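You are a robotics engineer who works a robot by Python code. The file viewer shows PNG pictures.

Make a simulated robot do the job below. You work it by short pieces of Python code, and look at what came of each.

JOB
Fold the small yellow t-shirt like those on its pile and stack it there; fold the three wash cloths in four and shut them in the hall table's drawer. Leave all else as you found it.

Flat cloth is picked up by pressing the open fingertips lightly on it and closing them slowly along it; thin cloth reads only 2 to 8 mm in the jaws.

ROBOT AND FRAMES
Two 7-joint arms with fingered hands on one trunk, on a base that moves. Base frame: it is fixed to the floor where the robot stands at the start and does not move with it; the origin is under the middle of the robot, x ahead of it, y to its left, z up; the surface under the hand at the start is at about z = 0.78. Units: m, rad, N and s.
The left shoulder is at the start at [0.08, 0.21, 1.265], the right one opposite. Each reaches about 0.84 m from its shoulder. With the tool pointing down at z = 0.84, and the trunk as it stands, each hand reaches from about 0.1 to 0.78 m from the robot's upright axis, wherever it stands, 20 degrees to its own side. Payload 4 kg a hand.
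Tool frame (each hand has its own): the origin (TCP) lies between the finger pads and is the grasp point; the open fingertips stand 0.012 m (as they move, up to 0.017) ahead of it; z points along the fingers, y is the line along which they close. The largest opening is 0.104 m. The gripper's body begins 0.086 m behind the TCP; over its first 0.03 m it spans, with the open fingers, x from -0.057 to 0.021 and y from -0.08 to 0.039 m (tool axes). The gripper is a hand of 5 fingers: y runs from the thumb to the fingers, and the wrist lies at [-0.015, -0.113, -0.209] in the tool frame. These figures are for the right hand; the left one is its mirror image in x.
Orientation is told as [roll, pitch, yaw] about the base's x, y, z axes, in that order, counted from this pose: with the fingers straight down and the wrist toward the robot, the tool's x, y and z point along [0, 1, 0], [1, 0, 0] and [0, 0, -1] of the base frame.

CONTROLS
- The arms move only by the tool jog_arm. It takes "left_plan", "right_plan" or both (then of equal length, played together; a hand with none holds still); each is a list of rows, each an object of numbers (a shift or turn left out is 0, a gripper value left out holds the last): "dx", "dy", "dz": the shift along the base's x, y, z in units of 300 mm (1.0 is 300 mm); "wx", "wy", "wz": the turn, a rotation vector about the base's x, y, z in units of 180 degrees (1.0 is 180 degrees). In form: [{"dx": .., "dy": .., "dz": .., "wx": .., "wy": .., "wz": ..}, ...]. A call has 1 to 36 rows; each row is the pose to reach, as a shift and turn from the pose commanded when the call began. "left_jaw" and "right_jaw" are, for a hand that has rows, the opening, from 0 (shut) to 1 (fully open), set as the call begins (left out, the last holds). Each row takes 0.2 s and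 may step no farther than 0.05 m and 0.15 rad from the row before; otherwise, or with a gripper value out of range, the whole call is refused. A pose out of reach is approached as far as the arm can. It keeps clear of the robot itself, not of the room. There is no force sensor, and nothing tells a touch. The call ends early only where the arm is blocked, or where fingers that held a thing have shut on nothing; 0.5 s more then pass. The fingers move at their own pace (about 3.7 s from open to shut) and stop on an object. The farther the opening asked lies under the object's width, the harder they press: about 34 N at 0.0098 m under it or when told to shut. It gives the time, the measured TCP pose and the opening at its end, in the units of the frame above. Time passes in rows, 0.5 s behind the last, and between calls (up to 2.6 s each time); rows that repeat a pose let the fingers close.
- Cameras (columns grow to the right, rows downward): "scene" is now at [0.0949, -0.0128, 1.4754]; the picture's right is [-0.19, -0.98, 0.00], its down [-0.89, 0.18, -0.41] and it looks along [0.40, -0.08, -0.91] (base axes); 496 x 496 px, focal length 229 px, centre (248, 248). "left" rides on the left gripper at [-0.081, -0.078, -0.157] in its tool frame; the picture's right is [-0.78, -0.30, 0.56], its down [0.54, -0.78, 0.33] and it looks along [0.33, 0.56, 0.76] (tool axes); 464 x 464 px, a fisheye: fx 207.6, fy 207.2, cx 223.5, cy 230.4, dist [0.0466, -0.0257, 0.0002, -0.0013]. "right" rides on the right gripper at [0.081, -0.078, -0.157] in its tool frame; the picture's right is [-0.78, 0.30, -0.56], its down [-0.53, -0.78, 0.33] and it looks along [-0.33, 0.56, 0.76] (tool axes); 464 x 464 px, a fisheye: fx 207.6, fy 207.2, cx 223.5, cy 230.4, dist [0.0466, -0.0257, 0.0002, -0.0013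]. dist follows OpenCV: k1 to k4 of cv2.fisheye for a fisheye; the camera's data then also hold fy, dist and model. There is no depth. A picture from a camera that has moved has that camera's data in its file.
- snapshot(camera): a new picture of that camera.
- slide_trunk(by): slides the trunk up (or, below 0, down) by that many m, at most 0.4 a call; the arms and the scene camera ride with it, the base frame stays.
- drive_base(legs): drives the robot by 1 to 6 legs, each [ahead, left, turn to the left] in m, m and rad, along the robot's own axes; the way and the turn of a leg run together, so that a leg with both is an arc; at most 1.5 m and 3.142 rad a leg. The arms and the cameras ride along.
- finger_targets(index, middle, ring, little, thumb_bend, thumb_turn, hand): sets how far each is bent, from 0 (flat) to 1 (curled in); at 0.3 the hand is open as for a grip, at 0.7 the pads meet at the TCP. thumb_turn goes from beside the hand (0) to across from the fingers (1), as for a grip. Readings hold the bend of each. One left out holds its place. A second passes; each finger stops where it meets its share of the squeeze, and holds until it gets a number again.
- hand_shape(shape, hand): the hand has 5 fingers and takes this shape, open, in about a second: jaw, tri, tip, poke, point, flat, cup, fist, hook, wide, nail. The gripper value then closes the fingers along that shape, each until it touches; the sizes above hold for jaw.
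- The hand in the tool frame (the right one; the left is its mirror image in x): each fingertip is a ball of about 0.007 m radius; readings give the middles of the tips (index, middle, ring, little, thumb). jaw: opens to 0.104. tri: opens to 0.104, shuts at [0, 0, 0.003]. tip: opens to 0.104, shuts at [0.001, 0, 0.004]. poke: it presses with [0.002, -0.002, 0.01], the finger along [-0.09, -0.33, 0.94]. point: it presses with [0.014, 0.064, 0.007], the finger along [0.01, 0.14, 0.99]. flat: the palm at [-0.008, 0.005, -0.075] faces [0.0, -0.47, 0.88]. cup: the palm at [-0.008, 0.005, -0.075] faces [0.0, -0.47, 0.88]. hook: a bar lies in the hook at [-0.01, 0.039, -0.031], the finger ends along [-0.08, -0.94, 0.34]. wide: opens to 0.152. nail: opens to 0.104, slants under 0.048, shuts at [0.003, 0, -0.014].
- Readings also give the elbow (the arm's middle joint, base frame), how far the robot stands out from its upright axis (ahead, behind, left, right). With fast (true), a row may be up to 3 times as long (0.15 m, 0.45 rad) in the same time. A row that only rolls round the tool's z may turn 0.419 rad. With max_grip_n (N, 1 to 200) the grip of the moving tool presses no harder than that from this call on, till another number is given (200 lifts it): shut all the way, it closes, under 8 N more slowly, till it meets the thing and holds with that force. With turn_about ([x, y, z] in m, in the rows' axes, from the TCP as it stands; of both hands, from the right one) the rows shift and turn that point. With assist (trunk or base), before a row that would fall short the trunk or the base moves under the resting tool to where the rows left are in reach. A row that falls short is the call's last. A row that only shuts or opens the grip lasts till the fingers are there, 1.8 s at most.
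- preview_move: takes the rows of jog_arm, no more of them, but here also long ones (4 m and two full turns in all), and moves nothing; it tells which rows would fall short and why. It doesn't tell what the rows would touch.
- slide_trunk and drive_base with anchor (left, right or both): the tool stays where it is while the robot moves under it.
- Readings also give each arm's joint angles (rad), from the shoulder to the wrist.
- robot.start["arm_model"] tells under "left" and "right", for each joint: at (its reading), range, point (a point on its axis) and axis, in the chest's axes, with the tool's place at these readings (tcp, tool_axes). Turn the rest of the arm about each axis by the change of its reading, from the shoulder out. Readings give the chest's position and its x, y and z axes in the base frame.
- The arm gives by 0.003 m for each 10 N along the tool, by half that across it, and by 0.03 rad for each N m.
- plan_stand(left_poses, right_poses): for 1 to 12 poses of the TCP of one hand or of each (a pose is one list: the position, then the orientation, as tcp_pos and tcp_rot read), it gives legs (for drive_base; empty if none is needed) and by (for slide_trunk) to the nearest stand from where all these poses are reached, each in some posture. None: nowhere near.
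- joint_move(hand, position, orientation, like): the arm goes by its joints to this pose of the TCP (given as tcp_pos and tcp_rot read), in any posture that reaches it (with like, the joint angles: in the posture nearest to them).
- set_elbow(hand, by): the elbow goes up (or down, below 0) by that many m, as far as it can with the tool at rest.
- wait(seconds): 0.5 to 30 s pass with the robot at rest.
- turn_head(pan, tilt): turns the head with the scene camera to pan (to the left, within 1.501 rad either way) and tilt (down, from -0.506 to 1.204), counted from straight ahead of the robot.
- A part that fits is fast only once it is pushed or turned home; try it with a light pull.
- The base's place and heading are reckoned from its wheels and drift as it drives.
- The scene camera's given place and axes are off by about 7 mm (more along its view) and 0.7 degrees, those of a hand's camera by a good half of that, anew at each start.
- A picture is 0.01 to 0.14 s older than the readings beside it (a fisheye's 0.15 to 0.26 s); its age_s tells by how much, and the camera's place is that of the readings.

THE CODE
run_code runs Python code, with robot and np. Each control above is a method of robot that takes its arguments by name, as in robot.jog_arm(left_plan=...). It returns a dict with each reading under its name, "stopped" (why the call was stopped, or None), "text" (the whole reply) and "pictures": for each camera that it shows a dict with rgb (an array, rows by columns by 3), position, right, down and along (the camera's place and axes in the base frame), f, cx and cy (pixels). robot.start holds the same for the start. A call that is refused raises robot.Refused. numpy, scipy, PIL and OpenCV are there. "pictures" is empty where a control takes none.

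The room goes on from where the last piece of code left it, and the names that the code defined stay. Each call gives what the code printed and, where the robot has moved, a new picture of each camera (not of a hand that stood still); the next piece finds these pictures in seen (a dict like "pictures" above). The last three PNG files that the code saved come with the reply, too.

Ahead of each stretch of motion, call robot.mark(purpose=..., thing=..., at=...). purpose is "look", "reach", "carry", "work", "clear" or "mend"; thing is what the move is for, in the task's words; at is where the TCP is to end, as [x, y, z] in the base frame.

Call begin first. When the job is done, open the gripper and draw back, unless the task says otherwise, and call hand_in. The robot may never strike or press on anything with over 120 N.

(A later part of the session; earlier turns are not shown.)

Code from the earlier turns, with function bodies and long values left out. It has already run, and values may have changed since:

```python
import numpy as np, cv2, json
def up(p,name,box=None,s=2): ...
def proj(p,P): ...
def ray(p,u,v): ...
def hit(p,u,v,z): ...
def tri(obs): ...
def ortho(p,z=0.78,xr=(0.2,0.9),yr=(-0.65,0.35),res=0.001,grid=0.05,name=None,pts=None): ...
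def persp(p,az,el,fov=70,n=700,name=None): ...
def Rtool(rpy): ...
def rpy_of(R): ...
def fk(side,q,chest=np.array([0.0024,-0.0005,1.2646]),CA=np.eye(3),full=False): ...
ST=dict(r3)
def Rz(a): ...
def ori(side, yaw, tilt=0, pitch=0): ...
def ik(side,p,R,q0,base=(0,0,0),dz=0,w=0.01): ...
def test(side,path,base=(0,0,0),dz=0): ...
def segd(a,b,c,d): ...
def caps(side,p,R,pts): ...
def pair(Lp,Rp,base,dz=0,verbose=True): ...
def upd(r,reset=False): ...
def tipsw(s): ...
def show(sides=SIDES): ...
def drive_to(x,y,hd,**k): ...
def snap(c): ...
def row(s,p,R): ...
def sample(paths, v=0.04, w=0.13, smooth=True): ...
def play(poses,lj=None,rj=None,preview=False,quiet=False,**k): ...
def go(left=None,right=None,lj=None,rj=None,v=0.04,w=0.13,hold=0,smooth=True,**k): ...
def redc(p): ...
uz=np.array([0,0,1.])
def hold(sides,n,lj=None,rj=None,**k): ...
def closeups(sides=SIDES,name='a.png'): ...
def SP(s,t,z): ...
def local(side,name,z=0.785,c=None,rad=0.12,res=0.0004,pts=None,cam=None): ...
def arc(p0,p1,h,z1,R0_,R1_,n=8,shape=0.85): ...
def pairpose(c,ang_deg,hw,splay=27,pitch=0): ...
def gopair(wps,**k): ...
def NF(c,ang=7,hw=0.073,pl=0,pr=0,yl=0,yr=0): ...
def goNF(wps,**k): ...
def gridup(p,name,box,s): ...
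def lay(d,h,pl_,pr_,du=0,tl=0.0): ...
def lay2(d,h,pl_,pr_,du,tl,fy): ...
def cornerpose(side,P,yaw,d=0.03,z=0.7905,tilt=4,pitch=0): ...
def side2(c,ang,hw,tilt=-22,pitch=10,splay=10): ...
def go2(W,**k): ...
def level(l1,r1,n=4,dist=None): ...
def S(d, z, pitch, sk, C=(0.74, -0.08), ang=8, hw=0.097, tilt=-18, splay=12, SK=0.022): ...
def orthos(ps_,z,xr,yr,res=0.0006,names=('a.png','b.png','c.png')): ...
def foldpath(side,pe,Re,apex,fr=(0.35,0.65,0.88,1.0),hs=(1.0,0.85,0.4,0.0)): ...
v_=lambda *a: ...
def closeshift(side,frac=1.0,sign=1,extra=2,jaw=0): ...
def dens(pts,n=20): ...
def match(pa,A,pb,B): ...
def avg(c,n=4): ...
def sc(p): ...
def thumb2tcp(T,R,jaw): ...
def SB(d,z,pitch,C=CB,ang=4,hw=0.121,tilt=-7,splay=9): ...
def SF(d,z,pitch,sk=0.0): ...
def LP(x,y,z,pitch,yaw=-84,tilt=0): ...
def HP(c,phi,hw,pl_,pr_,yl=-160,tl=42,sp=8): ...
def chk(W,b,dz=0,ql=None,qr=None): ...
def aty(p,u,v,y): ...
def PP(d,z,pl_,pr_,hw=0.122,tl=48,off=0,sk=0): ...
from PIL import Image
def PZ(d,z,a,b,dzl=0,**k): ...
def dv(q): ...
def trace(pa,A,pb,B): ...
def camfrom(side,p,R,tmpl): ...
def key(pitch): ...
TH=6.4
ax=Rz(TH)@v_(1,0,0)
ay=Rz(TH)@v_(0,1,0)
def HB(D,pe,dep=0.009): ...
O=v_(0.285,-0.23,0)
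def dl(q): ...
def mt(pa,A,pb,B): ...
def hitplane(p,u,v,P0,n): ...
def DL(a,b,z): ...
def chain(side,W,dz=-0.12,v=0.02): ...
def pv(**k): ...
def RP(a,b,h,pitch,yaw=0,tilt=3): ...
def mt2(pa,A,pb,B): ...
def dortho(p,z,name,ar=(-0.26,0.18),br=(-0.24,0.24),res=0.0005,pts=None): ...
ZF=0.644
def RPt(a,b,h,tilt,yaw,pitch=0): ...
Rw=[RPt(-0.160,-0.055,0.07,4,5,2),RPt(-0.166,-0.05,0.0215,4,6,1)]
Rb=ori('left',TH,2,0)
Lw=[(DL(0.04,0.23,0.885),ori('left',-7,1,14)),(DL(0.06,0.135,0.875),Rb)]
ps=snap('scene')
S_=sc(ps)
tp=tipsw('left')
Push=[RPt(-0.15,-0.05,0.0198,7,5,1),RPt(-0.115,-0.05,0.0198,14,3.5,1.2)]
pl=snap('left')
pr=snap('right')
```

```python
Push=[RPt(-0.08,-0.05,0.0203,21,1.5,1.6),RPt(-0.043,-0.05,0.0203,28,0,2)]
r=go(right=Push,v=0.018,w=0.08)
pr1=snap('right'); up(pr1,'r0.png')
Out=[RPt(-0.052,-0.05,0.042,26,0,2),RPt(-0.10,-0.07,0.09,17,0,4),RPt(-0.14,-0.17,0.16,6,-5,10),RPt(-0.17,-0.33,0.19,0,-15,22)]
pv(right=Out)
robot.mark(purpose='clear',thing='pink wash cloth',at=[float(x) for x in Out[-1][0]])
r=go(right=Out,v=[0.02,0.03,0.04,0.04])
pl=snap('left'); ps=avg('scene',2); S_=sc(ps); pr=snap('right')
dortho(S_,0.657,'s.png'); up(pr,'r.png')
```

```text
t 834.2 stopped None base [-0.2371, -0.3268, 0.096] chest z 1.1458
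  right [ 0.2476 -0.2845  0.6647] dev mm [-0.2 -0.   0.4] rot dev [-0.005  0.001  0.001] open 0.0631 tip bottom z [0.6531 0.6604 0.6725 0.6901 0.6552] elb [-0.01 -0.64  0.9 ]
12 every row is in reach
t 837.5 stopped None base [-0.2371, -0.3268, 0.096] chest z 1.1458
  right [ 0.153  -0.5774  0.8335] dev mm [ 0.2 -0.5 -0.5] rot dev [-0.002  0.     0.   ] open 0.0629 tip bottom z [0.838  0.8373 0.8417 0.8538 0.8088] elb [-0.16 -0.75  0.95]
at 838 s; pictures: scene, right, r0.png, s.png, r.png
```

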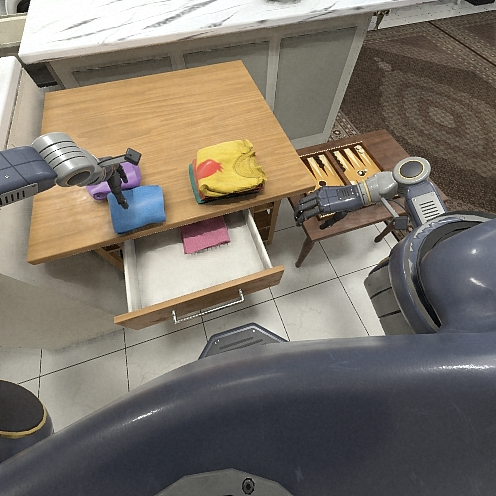

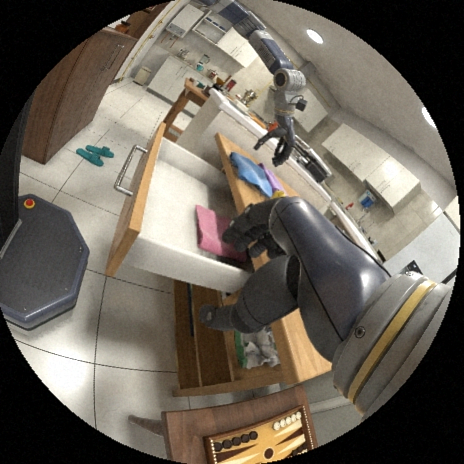

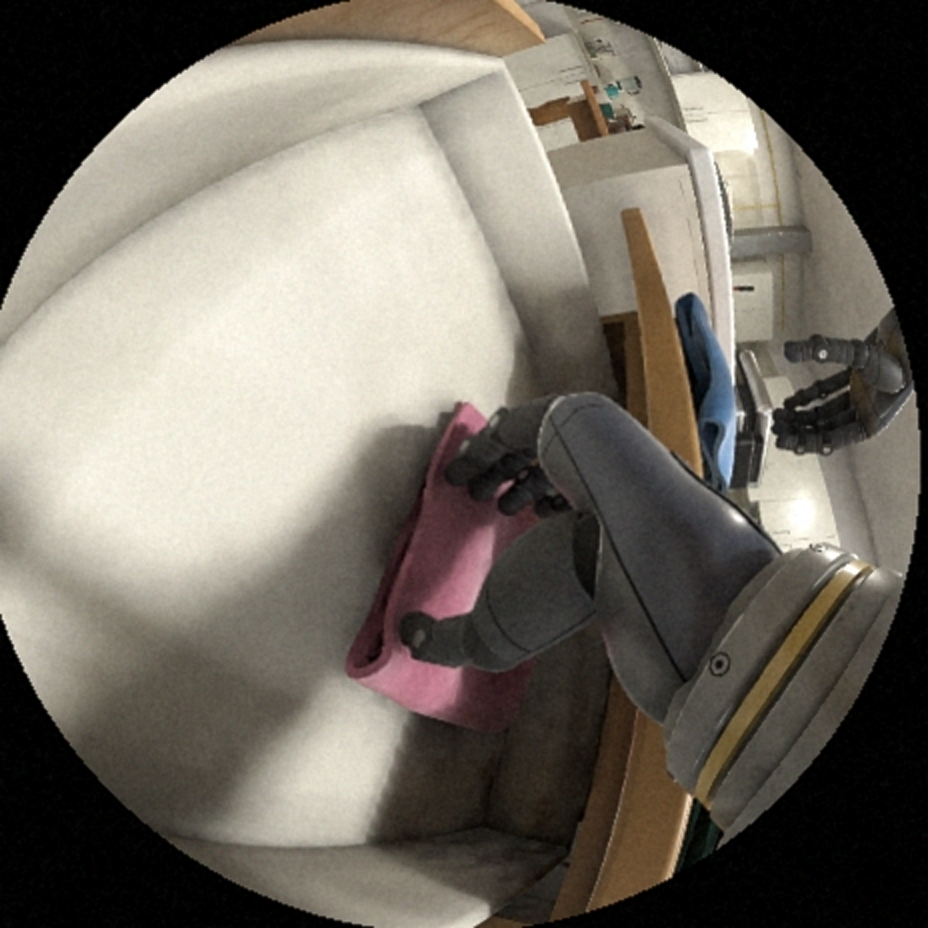

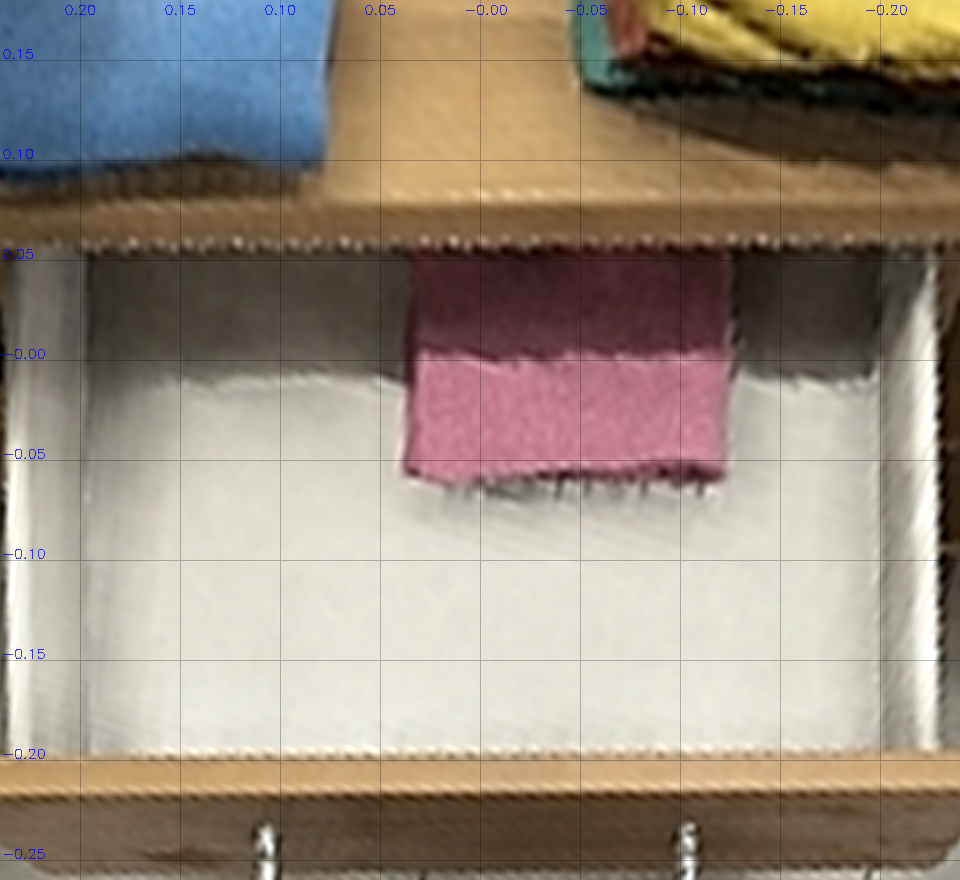

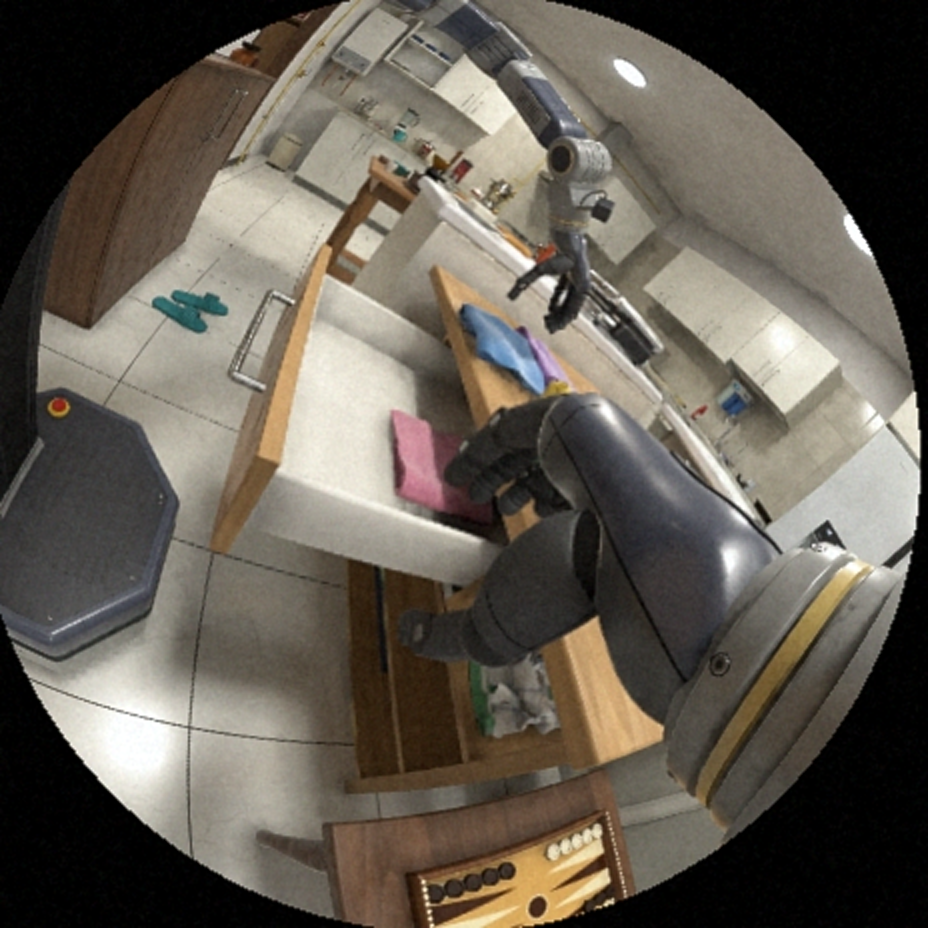

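```python
Rb=ori('left',TH,2,0)
Pb=DL(0.066,0.128,0.7972)
robot.mark(purpose='reach',thing='blue wash cloth',at=[float(x) for x in Pb])
r=go(left=[(Pb+0.025*uz,Rb),(Pb,Rb)],v=[0.03,0.018])
r=hold(['left'],2,lj=0)
print(np.array(ST['left_fingertips']).round(4))
pl=snap('left'); pr=avg('right',3); ps=snap('scene')
up(pl,'l.png',(130,150,380,400),4); up(pr,'r.png',(215,125,315,215),9); up(ps,'s.png',(60,140,200,260),6)
```

```text
t 838.8 stopped None base [-0.2371, -0.3268, 0.096] chest z 1.1461
  left [ 0.3379 -0.0975  0.8024] dev mm [ 1.6 -2.1  5.2] rot dev [-0.003 -0.01  -0.004] open 0.0744 tip bottom z [0.7916 0.7912 0.7963 0.8115 0.7924] elb [0.04 0.1  1.14]
t 843.3 stopped None base [-0.2372, -0.3268, 0.096] chest z 1.1459
  left [ 0.3384 -0.0962  0.8022] dev mm [ 2.1 -0.8  5. ] rot dev [ 0.001 -0.009 -0.007] open 0.0094 tip bottom z [0.7927 0.7917 0.7957 0.8096 0.7927] elb [0.04 0.1  1.14]
[[-0.0044  0.0081  0.0024]
 [ 0.0091  0.0056  0.0039]
 [ 0.0284  0.0049  0.0005]
 [ 0.0426  0.0052 -0.0129]
 [ 0.0002 -0.0199  0.0023]]
at 844 s; pictures: scene, left, l.png, r.png, s.png
```

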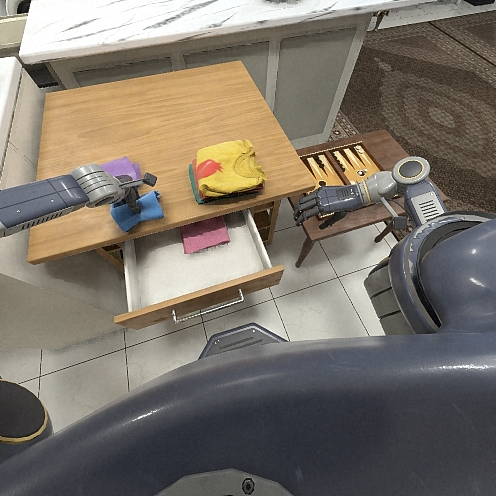

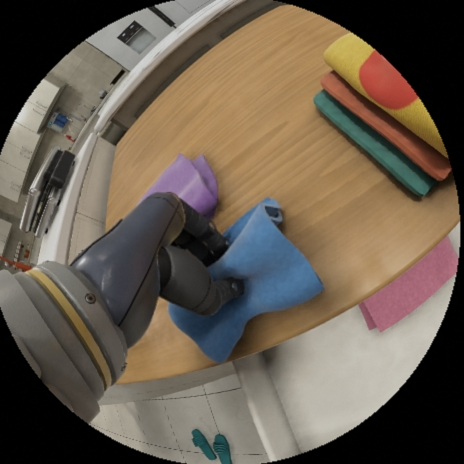

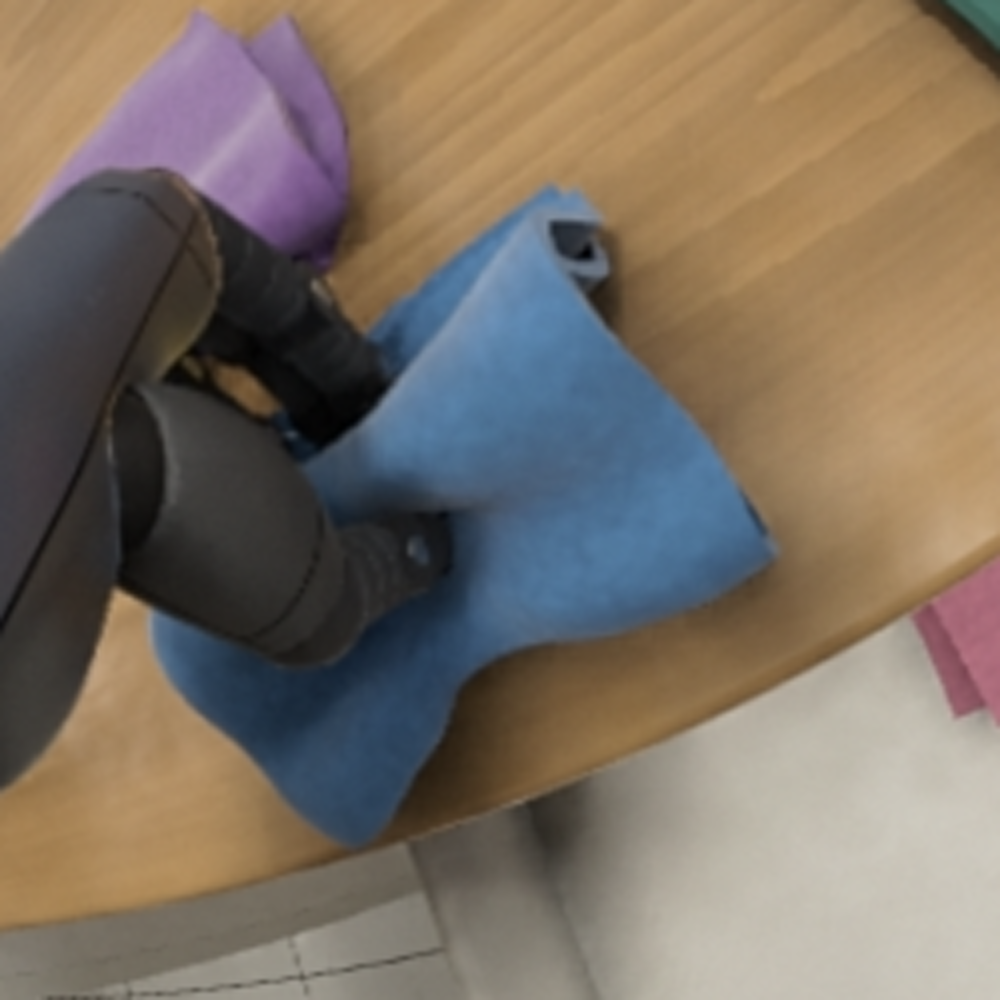

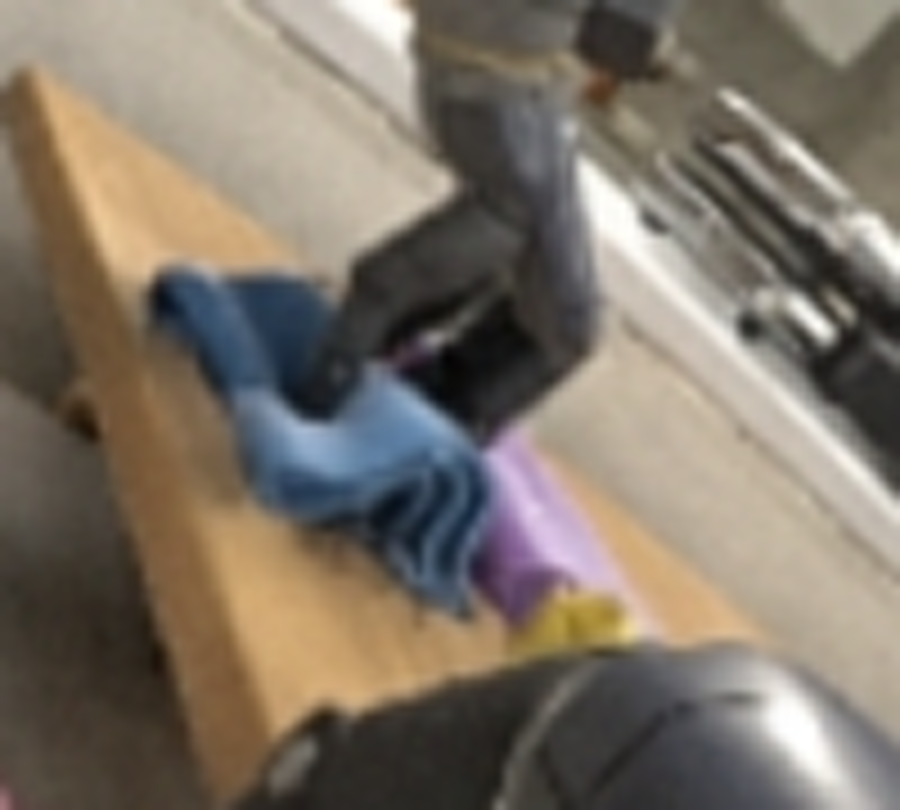

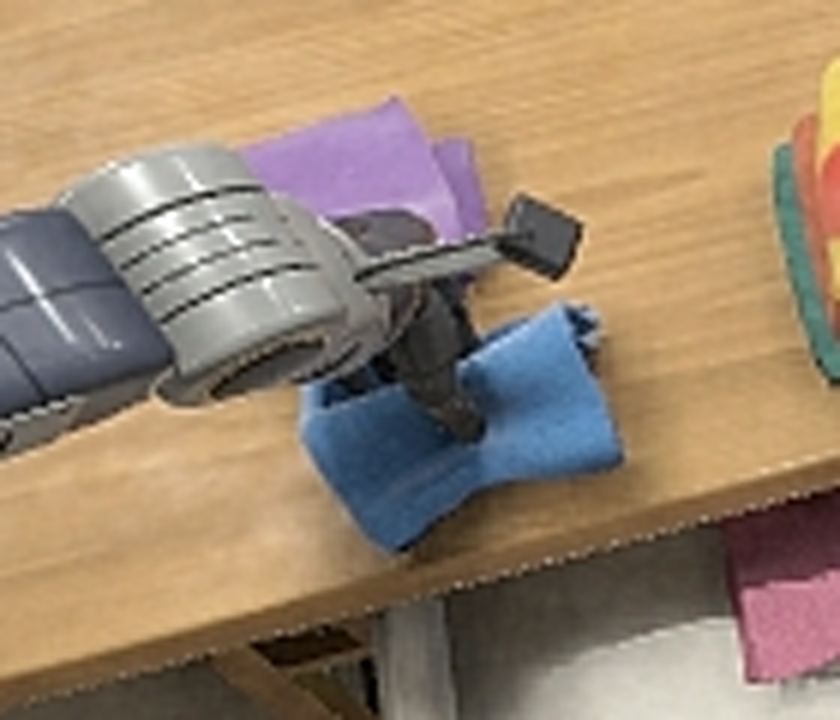

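```python
def LD(a,b,z,yaw=0,pitch=0,tilt=2): return (DL(a,b,z),ori('left',TH+yaw,tilt,pitch))
W1=[LD(0.066,0.128,0.82),LD(0.055,0.124,0.858)]
W2=[LD(-0.04,0.085,0.865),LD(-0.12,-0.02,0.83),LD(-0.13,-0.098,0.745)]
pv(left=W1+W2+[LD(-0.13,-0.098,0.667)])
robot.mark(purpose='carry',thing='blue wash cloth',at=[float(x) for x in DL(-0.13,-0.098,0.668)])
r=go(left=W1,v=0.02)
print(np.array(ST['left_fingertips']).round(4))
pl=snap('left'); pr=avg('right',3); ps=snap('scene')
up(pl,'l.png',(130,150,380,400),4); up(pr,'r.png',(215,115,315,215),9)
```

```text
15 every row is in reach
t 845.6 stopped None base [-0.2371, -0.3268, 0.096] chest z 1.1454
  left [ 0.3262 -0.1014  0.8572] dev mm [ 0.4 -0.8 -0.8] rot dev [ 0.002 -0.002  0.001] open 0.0 tip bottom z [0.8448 0.8441 0.8494 0.8634 0.846 ] elb [0.03 0.11 1.18]
[[-0.007   0.0059  0.0052]
 [ 0.0121  0.0038  0.0066]
 [ 0.0278  0.0026  0.0018]
 [ 0.043   0.0007 -0.0116]
 [-0.0001 -0.0197  0.0042]]
at 846 s; pictures: scene, left, l.png, r.png
```

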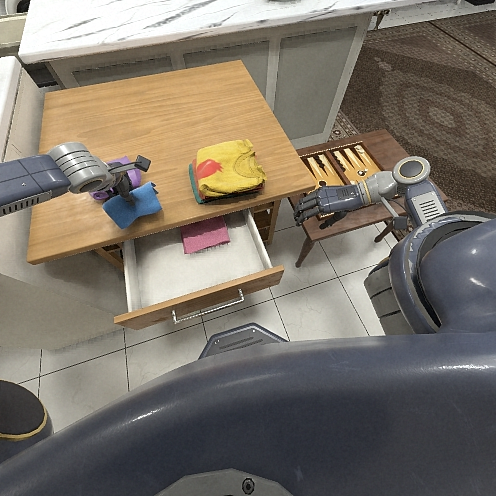

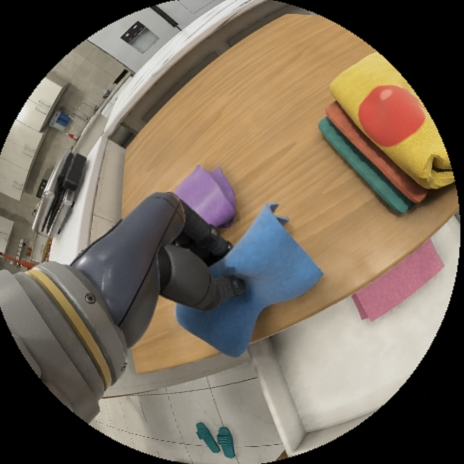

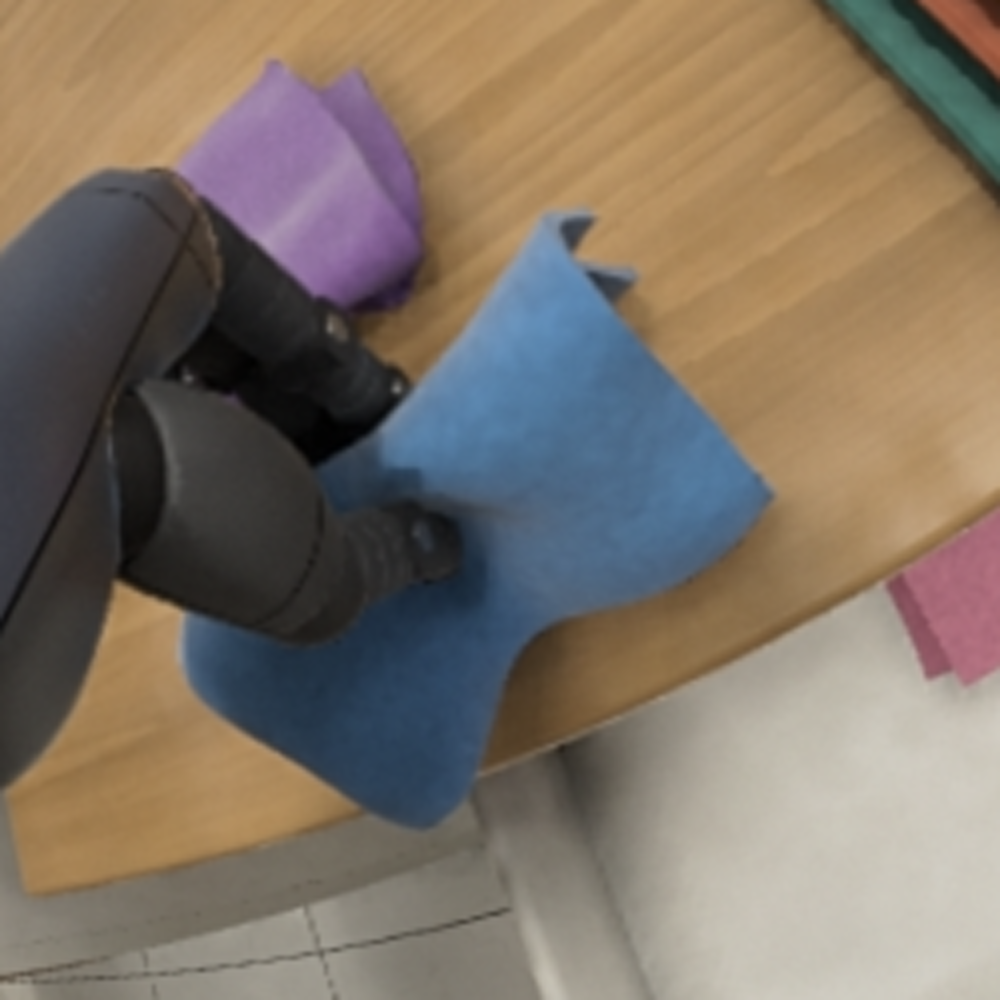

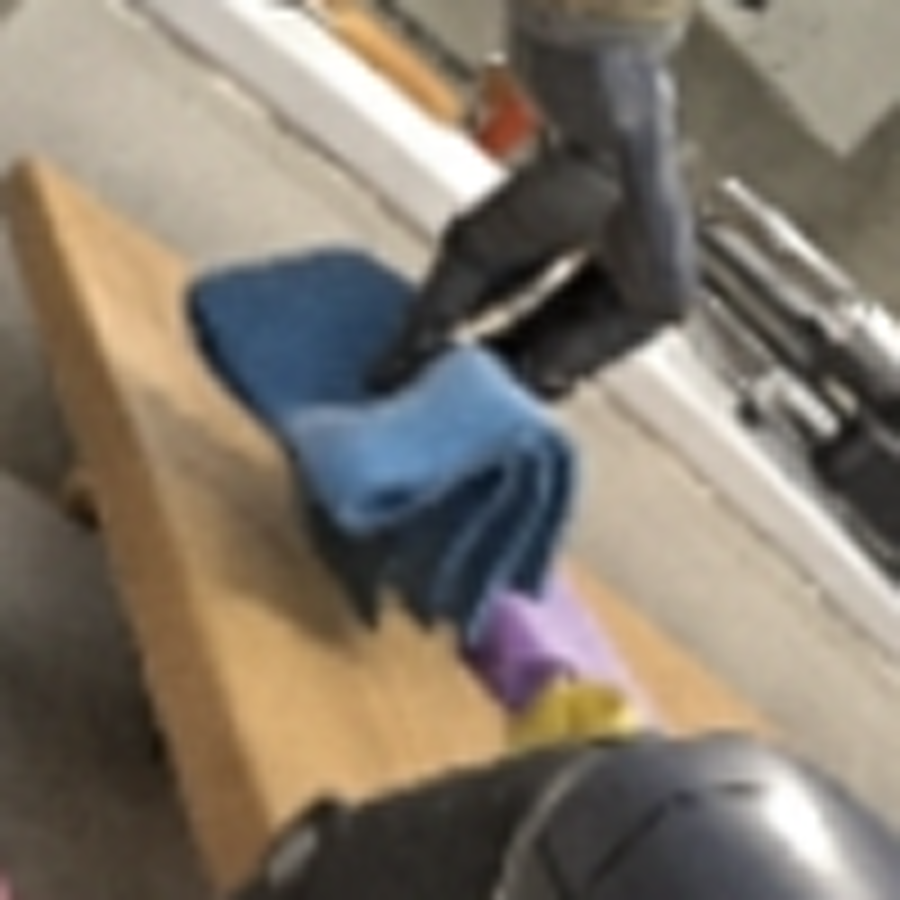

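```python
def sideview(p,b,name,ar,zr,res=0.0003):
    Z,A=np.meshgrid(np.arange(zr[1],zr[0],-res),np.arange(ar[0],ar[1],res),indexing='ij')
    P=O+A[...,None]*ax+b*ay+Z[...,None]*uz
    uv=proj(p,P).astype(np.float32); im=cv2.remap(np.ascontiguousarray(p['rgb']),uv[...,0],uv[...,1],cv2.INTER_CUBIC)
    im=np.clip((im/255.)**0.7*255,0,255).astype(np.uint8); ov=im.copy()
    for z in np.arange(np.ceil(zr[0]/0.02)*0.02,zr[1],0.02):
        r_=int(round((zr[1]-z)/res)); cv2.line(ov,(0,r_),(im.shape[1],r_),(0,0,0),1); cv2.putText(im,'%.2f'%z,(2,r_-2),0,0.45,(0,0,255),1)
    for a in np.arange(np.ceil(ar[0]/0.02)*0.02,ar[1],0.02):
        c=int(round((a-ar[0])/res)); cv2.line(ov,(c,0),(c,im.shape[0]),(0,0,0),1); cv2.putText(im,'%.2f'%a,(c-16,14),0,0.45,(0,0,255),1)
    Image.fromarray(cv2.addWeighted(ov,0.2,im,0.8,0)).save(name)
pr=avg('right',6)
sideview(pr,0.055,'r.png',(-0.06,0.18),(0.76,0.94))
print(dl(pr['position']))
ps=avg('scene',4); gridup(ps,'s.png',(90,160,175,240),11)
```

```text
[-0.282 -0.436  0.949]
at 846 s; pictures: r.png, s.png
```

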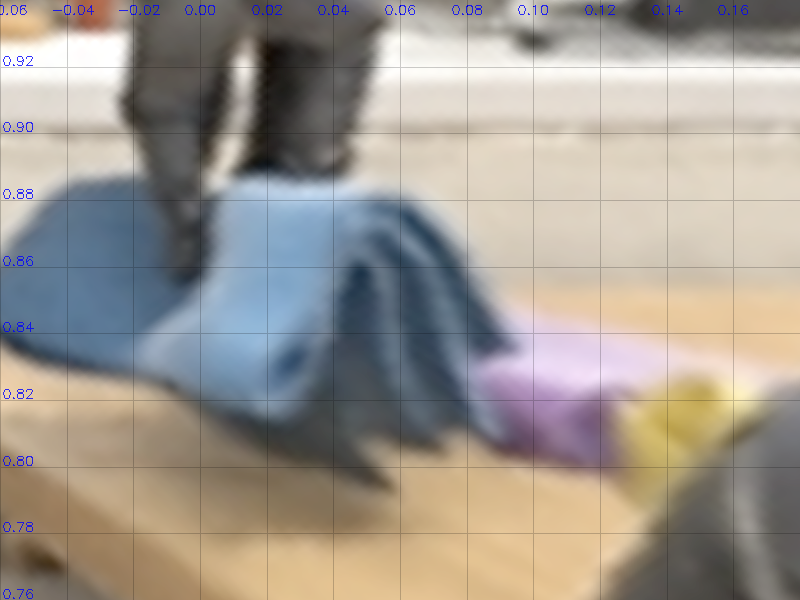

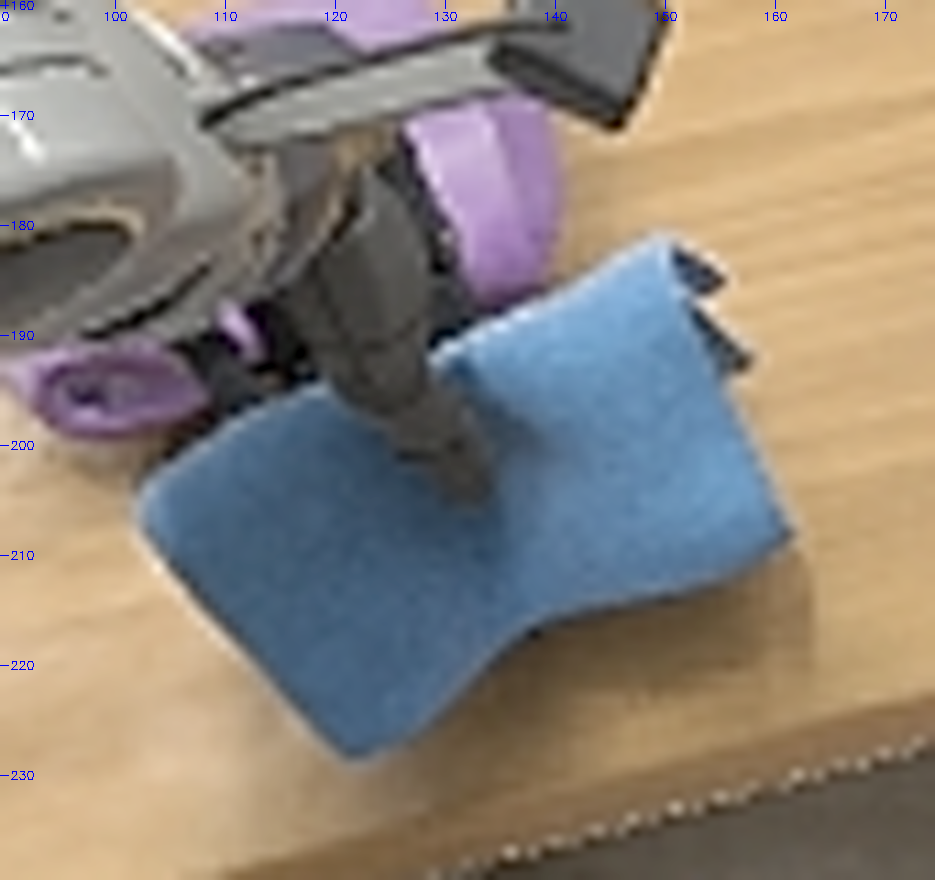

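```python
W2=[LD(-0.04,0.10,0.865),LD(-0.125,0.04,0.835),LD(-0.135,0.0,0.775)]
r=go(left=W2,v=0.032)
pl=snap('left'); pr=avg('right',5); ps=avg('scene',3); S_=sc(ps)
print(proj(pr,ST['left_tcp_pos']),proj(S_,ST['left_tcp_pos']))
u,v=proj(pr,ST['left_tcp_pos']).astype(int); gridup(pr,'r.png',(u-55,v-45,u+45,v+60),9)
u,v=proj(S_,ST['left_tcp_pos']).astype(int); gridup(ps,'s.png',(u-45,v-35,u+50,v+45),10)
sideview(pr,-0.075,'o.png',(-0.25,-0.02),(0.66,0.86))
```

```text
t 848.0 stopped None base [-0.2371, -0.3268, 0.096] chest z 1.1454
  left [ 0.1504 -0.246   0.7744] dev mm [-0.4 -1.  -0.6] rot dev [ 0.002 -0.002  0.001] open 0.0 tip bottom z [0.762  0.7613 0.7666 0.7806 0.7632] elb [0.09 0.02 1.09]
[198.85743734 164.01311596] [192.79059566 255.67862768]
at 849 s; pictures: scene, left, r.png, s.png, o.png
```

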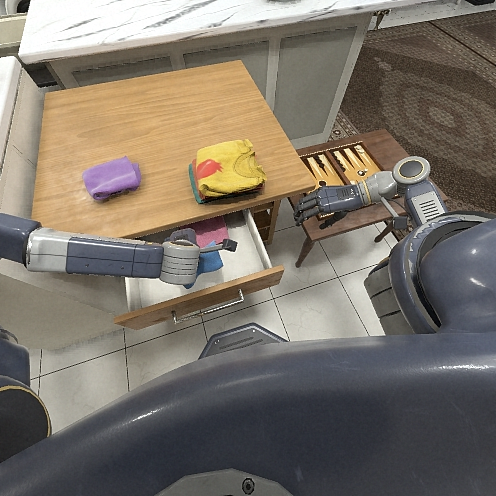

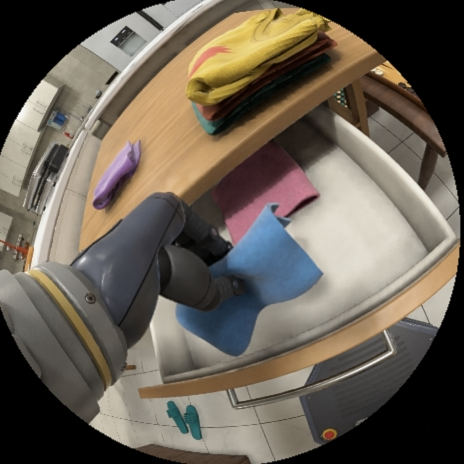

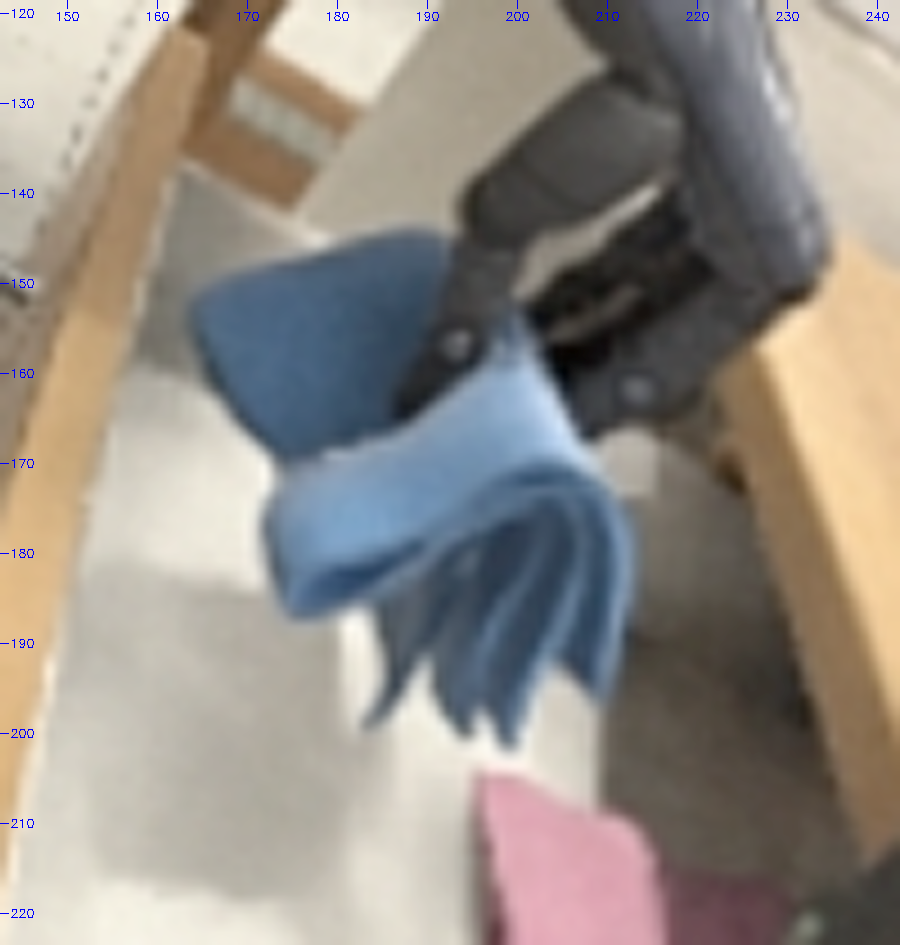

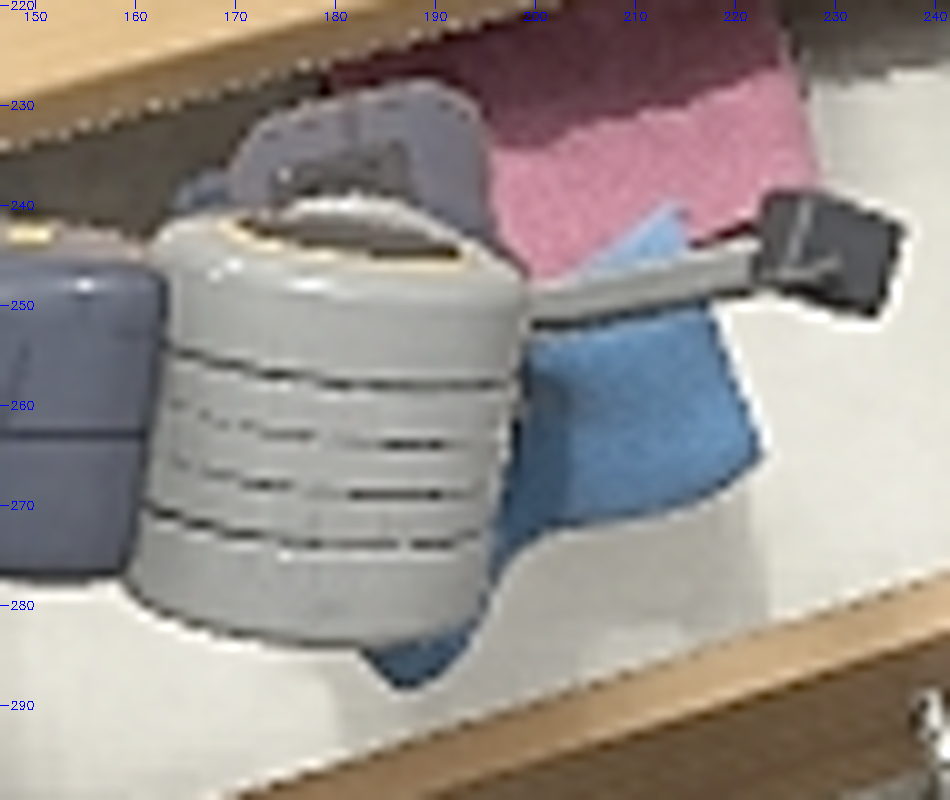

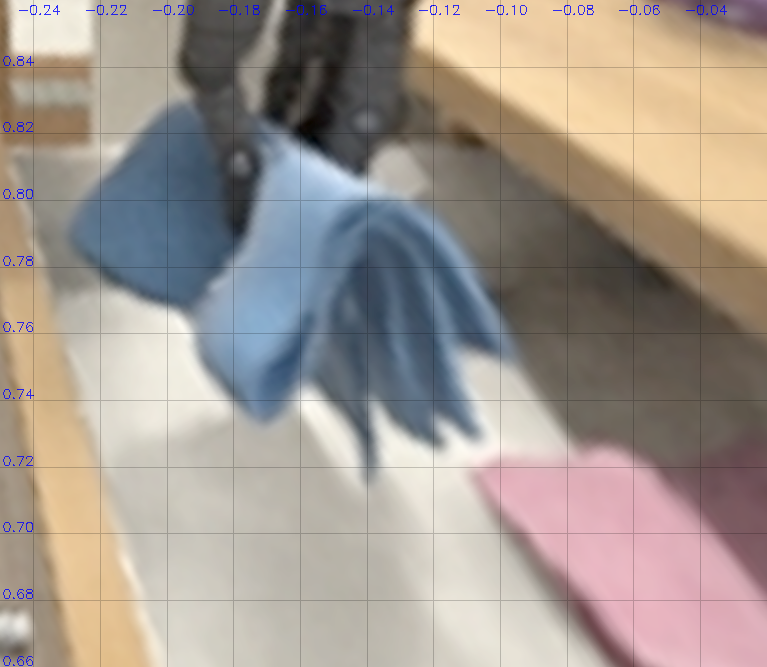

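```python
def LH(a,b,h,tilt,pitch=0,yaw=0): return LD(a,b,ZF+h,yaw,pitch,tilt)
Ws=[LH(-0.13,-0.015,0.095,-22),LH(-0.128,-0.005,0.058,-26),LH(-0.128,0.03,0.042,-22),LH(-0.128,0.068,0.033,-11),LH(-0.128,0.10,0.027,0)]
pv(left=Ws)
r=go(left=Ws,v=0.018,w=0.11)
pl=snap('left'); pr=avg('right',5); ps=avg('scene',3); S_=sc(ps)
u,v=proj(pr,ST['left_tcp_pos']).astype(int); gridup(pr,'r.png',(u-50,v-40,u+40,v+50),10)
u,v=proj(S_,ST['left_tcp_pos']).astype(int); gridup(ps,'s.png',(u-45,v-35,u+50,v+45),10)
up(pl,'l.png',(130,150,380,400),4)
```

```text
9 every row is in reach
t 851.6 stopped None base [-0.2371, -0.3268, 0.096] chest z 1.1452
  left [ 0.1465 -0.1464  0.6727] dev mm [-0.2 -1.5  1.7] rot dev [-0.007 -0.001 -0.002] open 0.0 tip bottom z [0.6605 0.659  0.6637 0.677  0.6615] elb [0.   0.11 1.04]
at 852 s; pictures: scene, left, r.png, s.png, l.png
```

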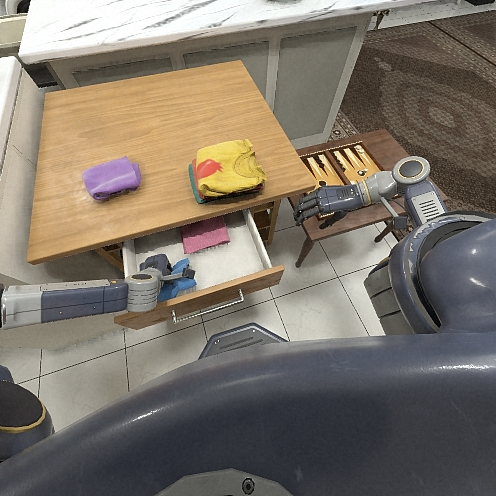

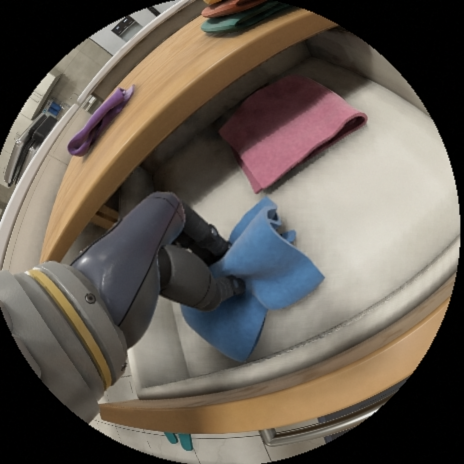

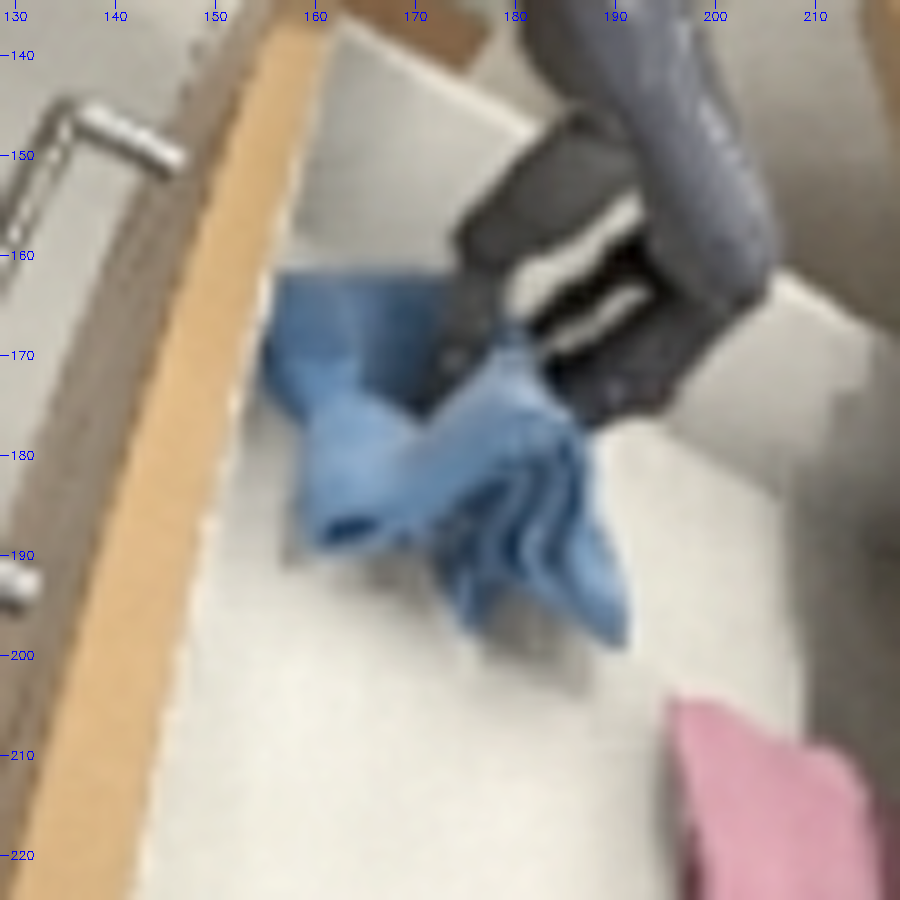

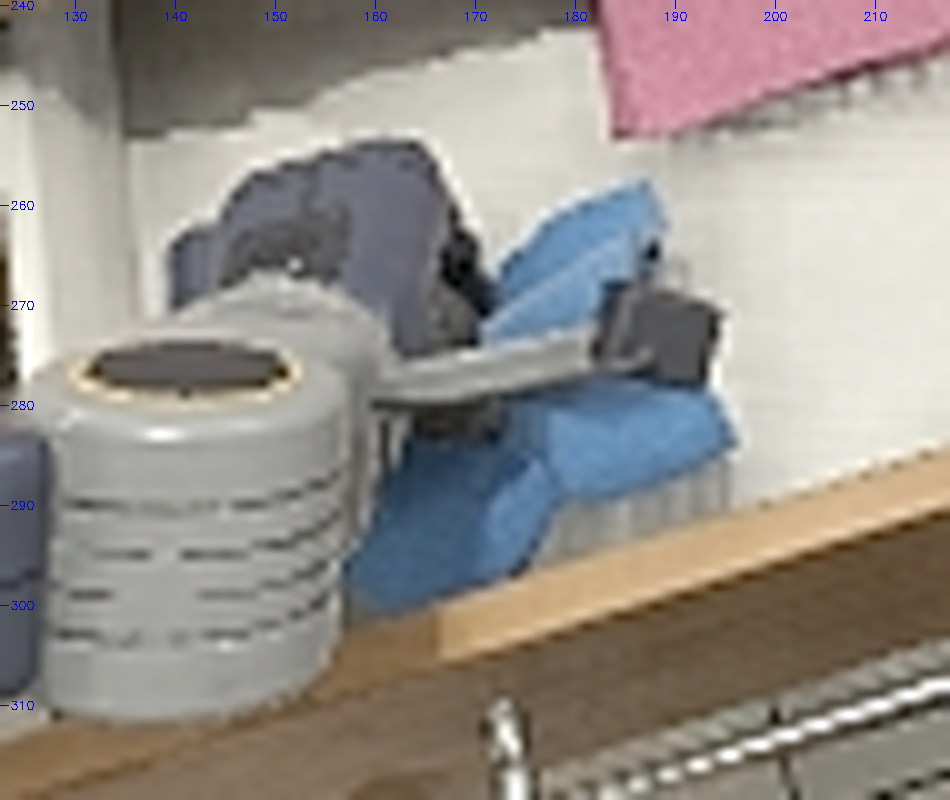

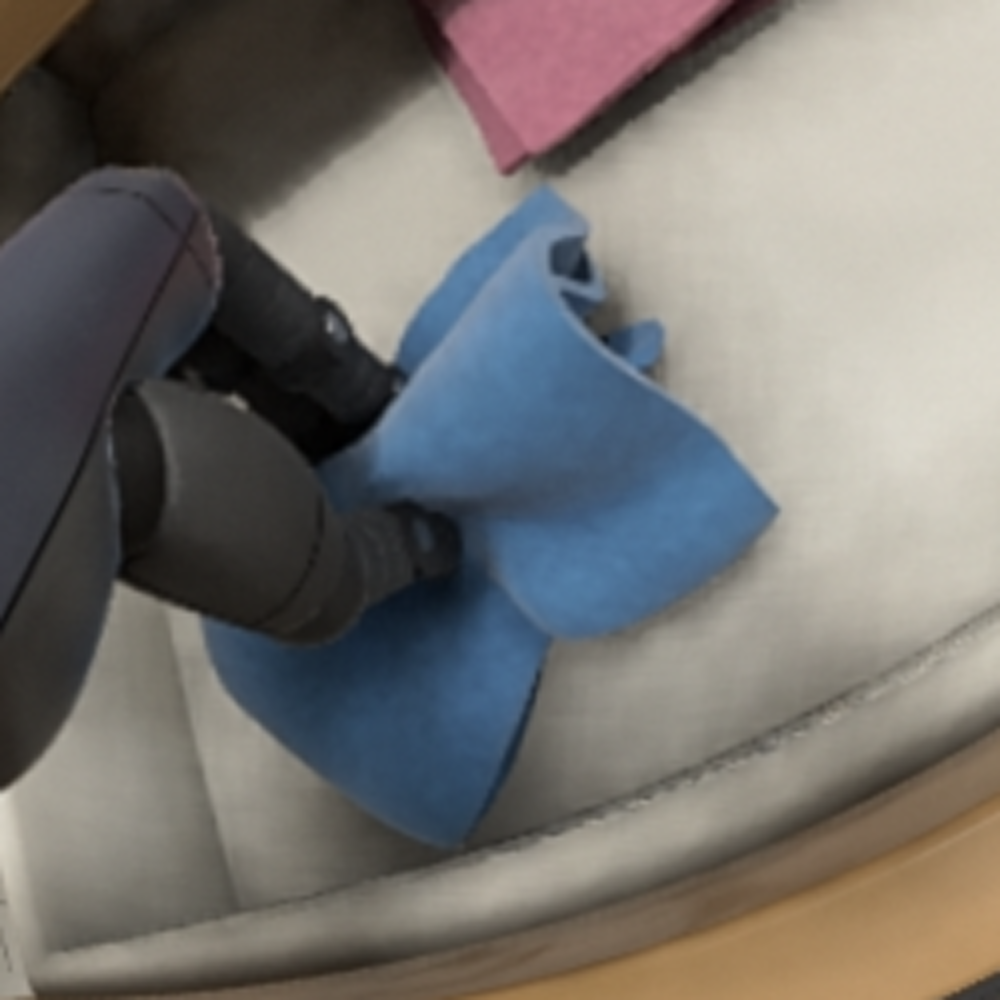

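```python
Ws=[LH(-0.134,0.092,0.055,0),LH(-0.140,0.082,0.072,0),LH(-0.137,0.082,0.057,0),LH(-0.100,0.085,0.046,0)]
robot.mark(purpose='mend',thing='blue wash cloth',at=[float(x) for x in DL(-0.115,0.105,0.668)])
r=go(left=Ws,v=0.013)
pl=snap('left'); pr=avg('right',5); ps=avg('scene',3); S_=sc(ps)
u,v=proj(pr,ST['left_tcp_pos']).astype(int); gridup(pr,'r.png',(u-50,v-40,u+40,v+50),10)
up(pl,'l.png',(130,150,380,400),4)
sideview(pr,0.012,'o.png',(-0.22,-0.02),(0.62,0.78))
```

```text
t 853.9 stopped None base [-0.2371, -0.3268, 0.096] chest z 1.1452
  left [ 0.1763 -0.1573  0.6895] dev mm [ 0.2 -0.6 -0.5] rot dev [-0.003  0.002 -0.002] open 0.0 tip bottom z [0.6773 0.6759 0.6806 0.694  0.6783] elb [0.02 0.1  1.06]
at 854 s; pictures: scene, left, r.png, l.png, o.png
```

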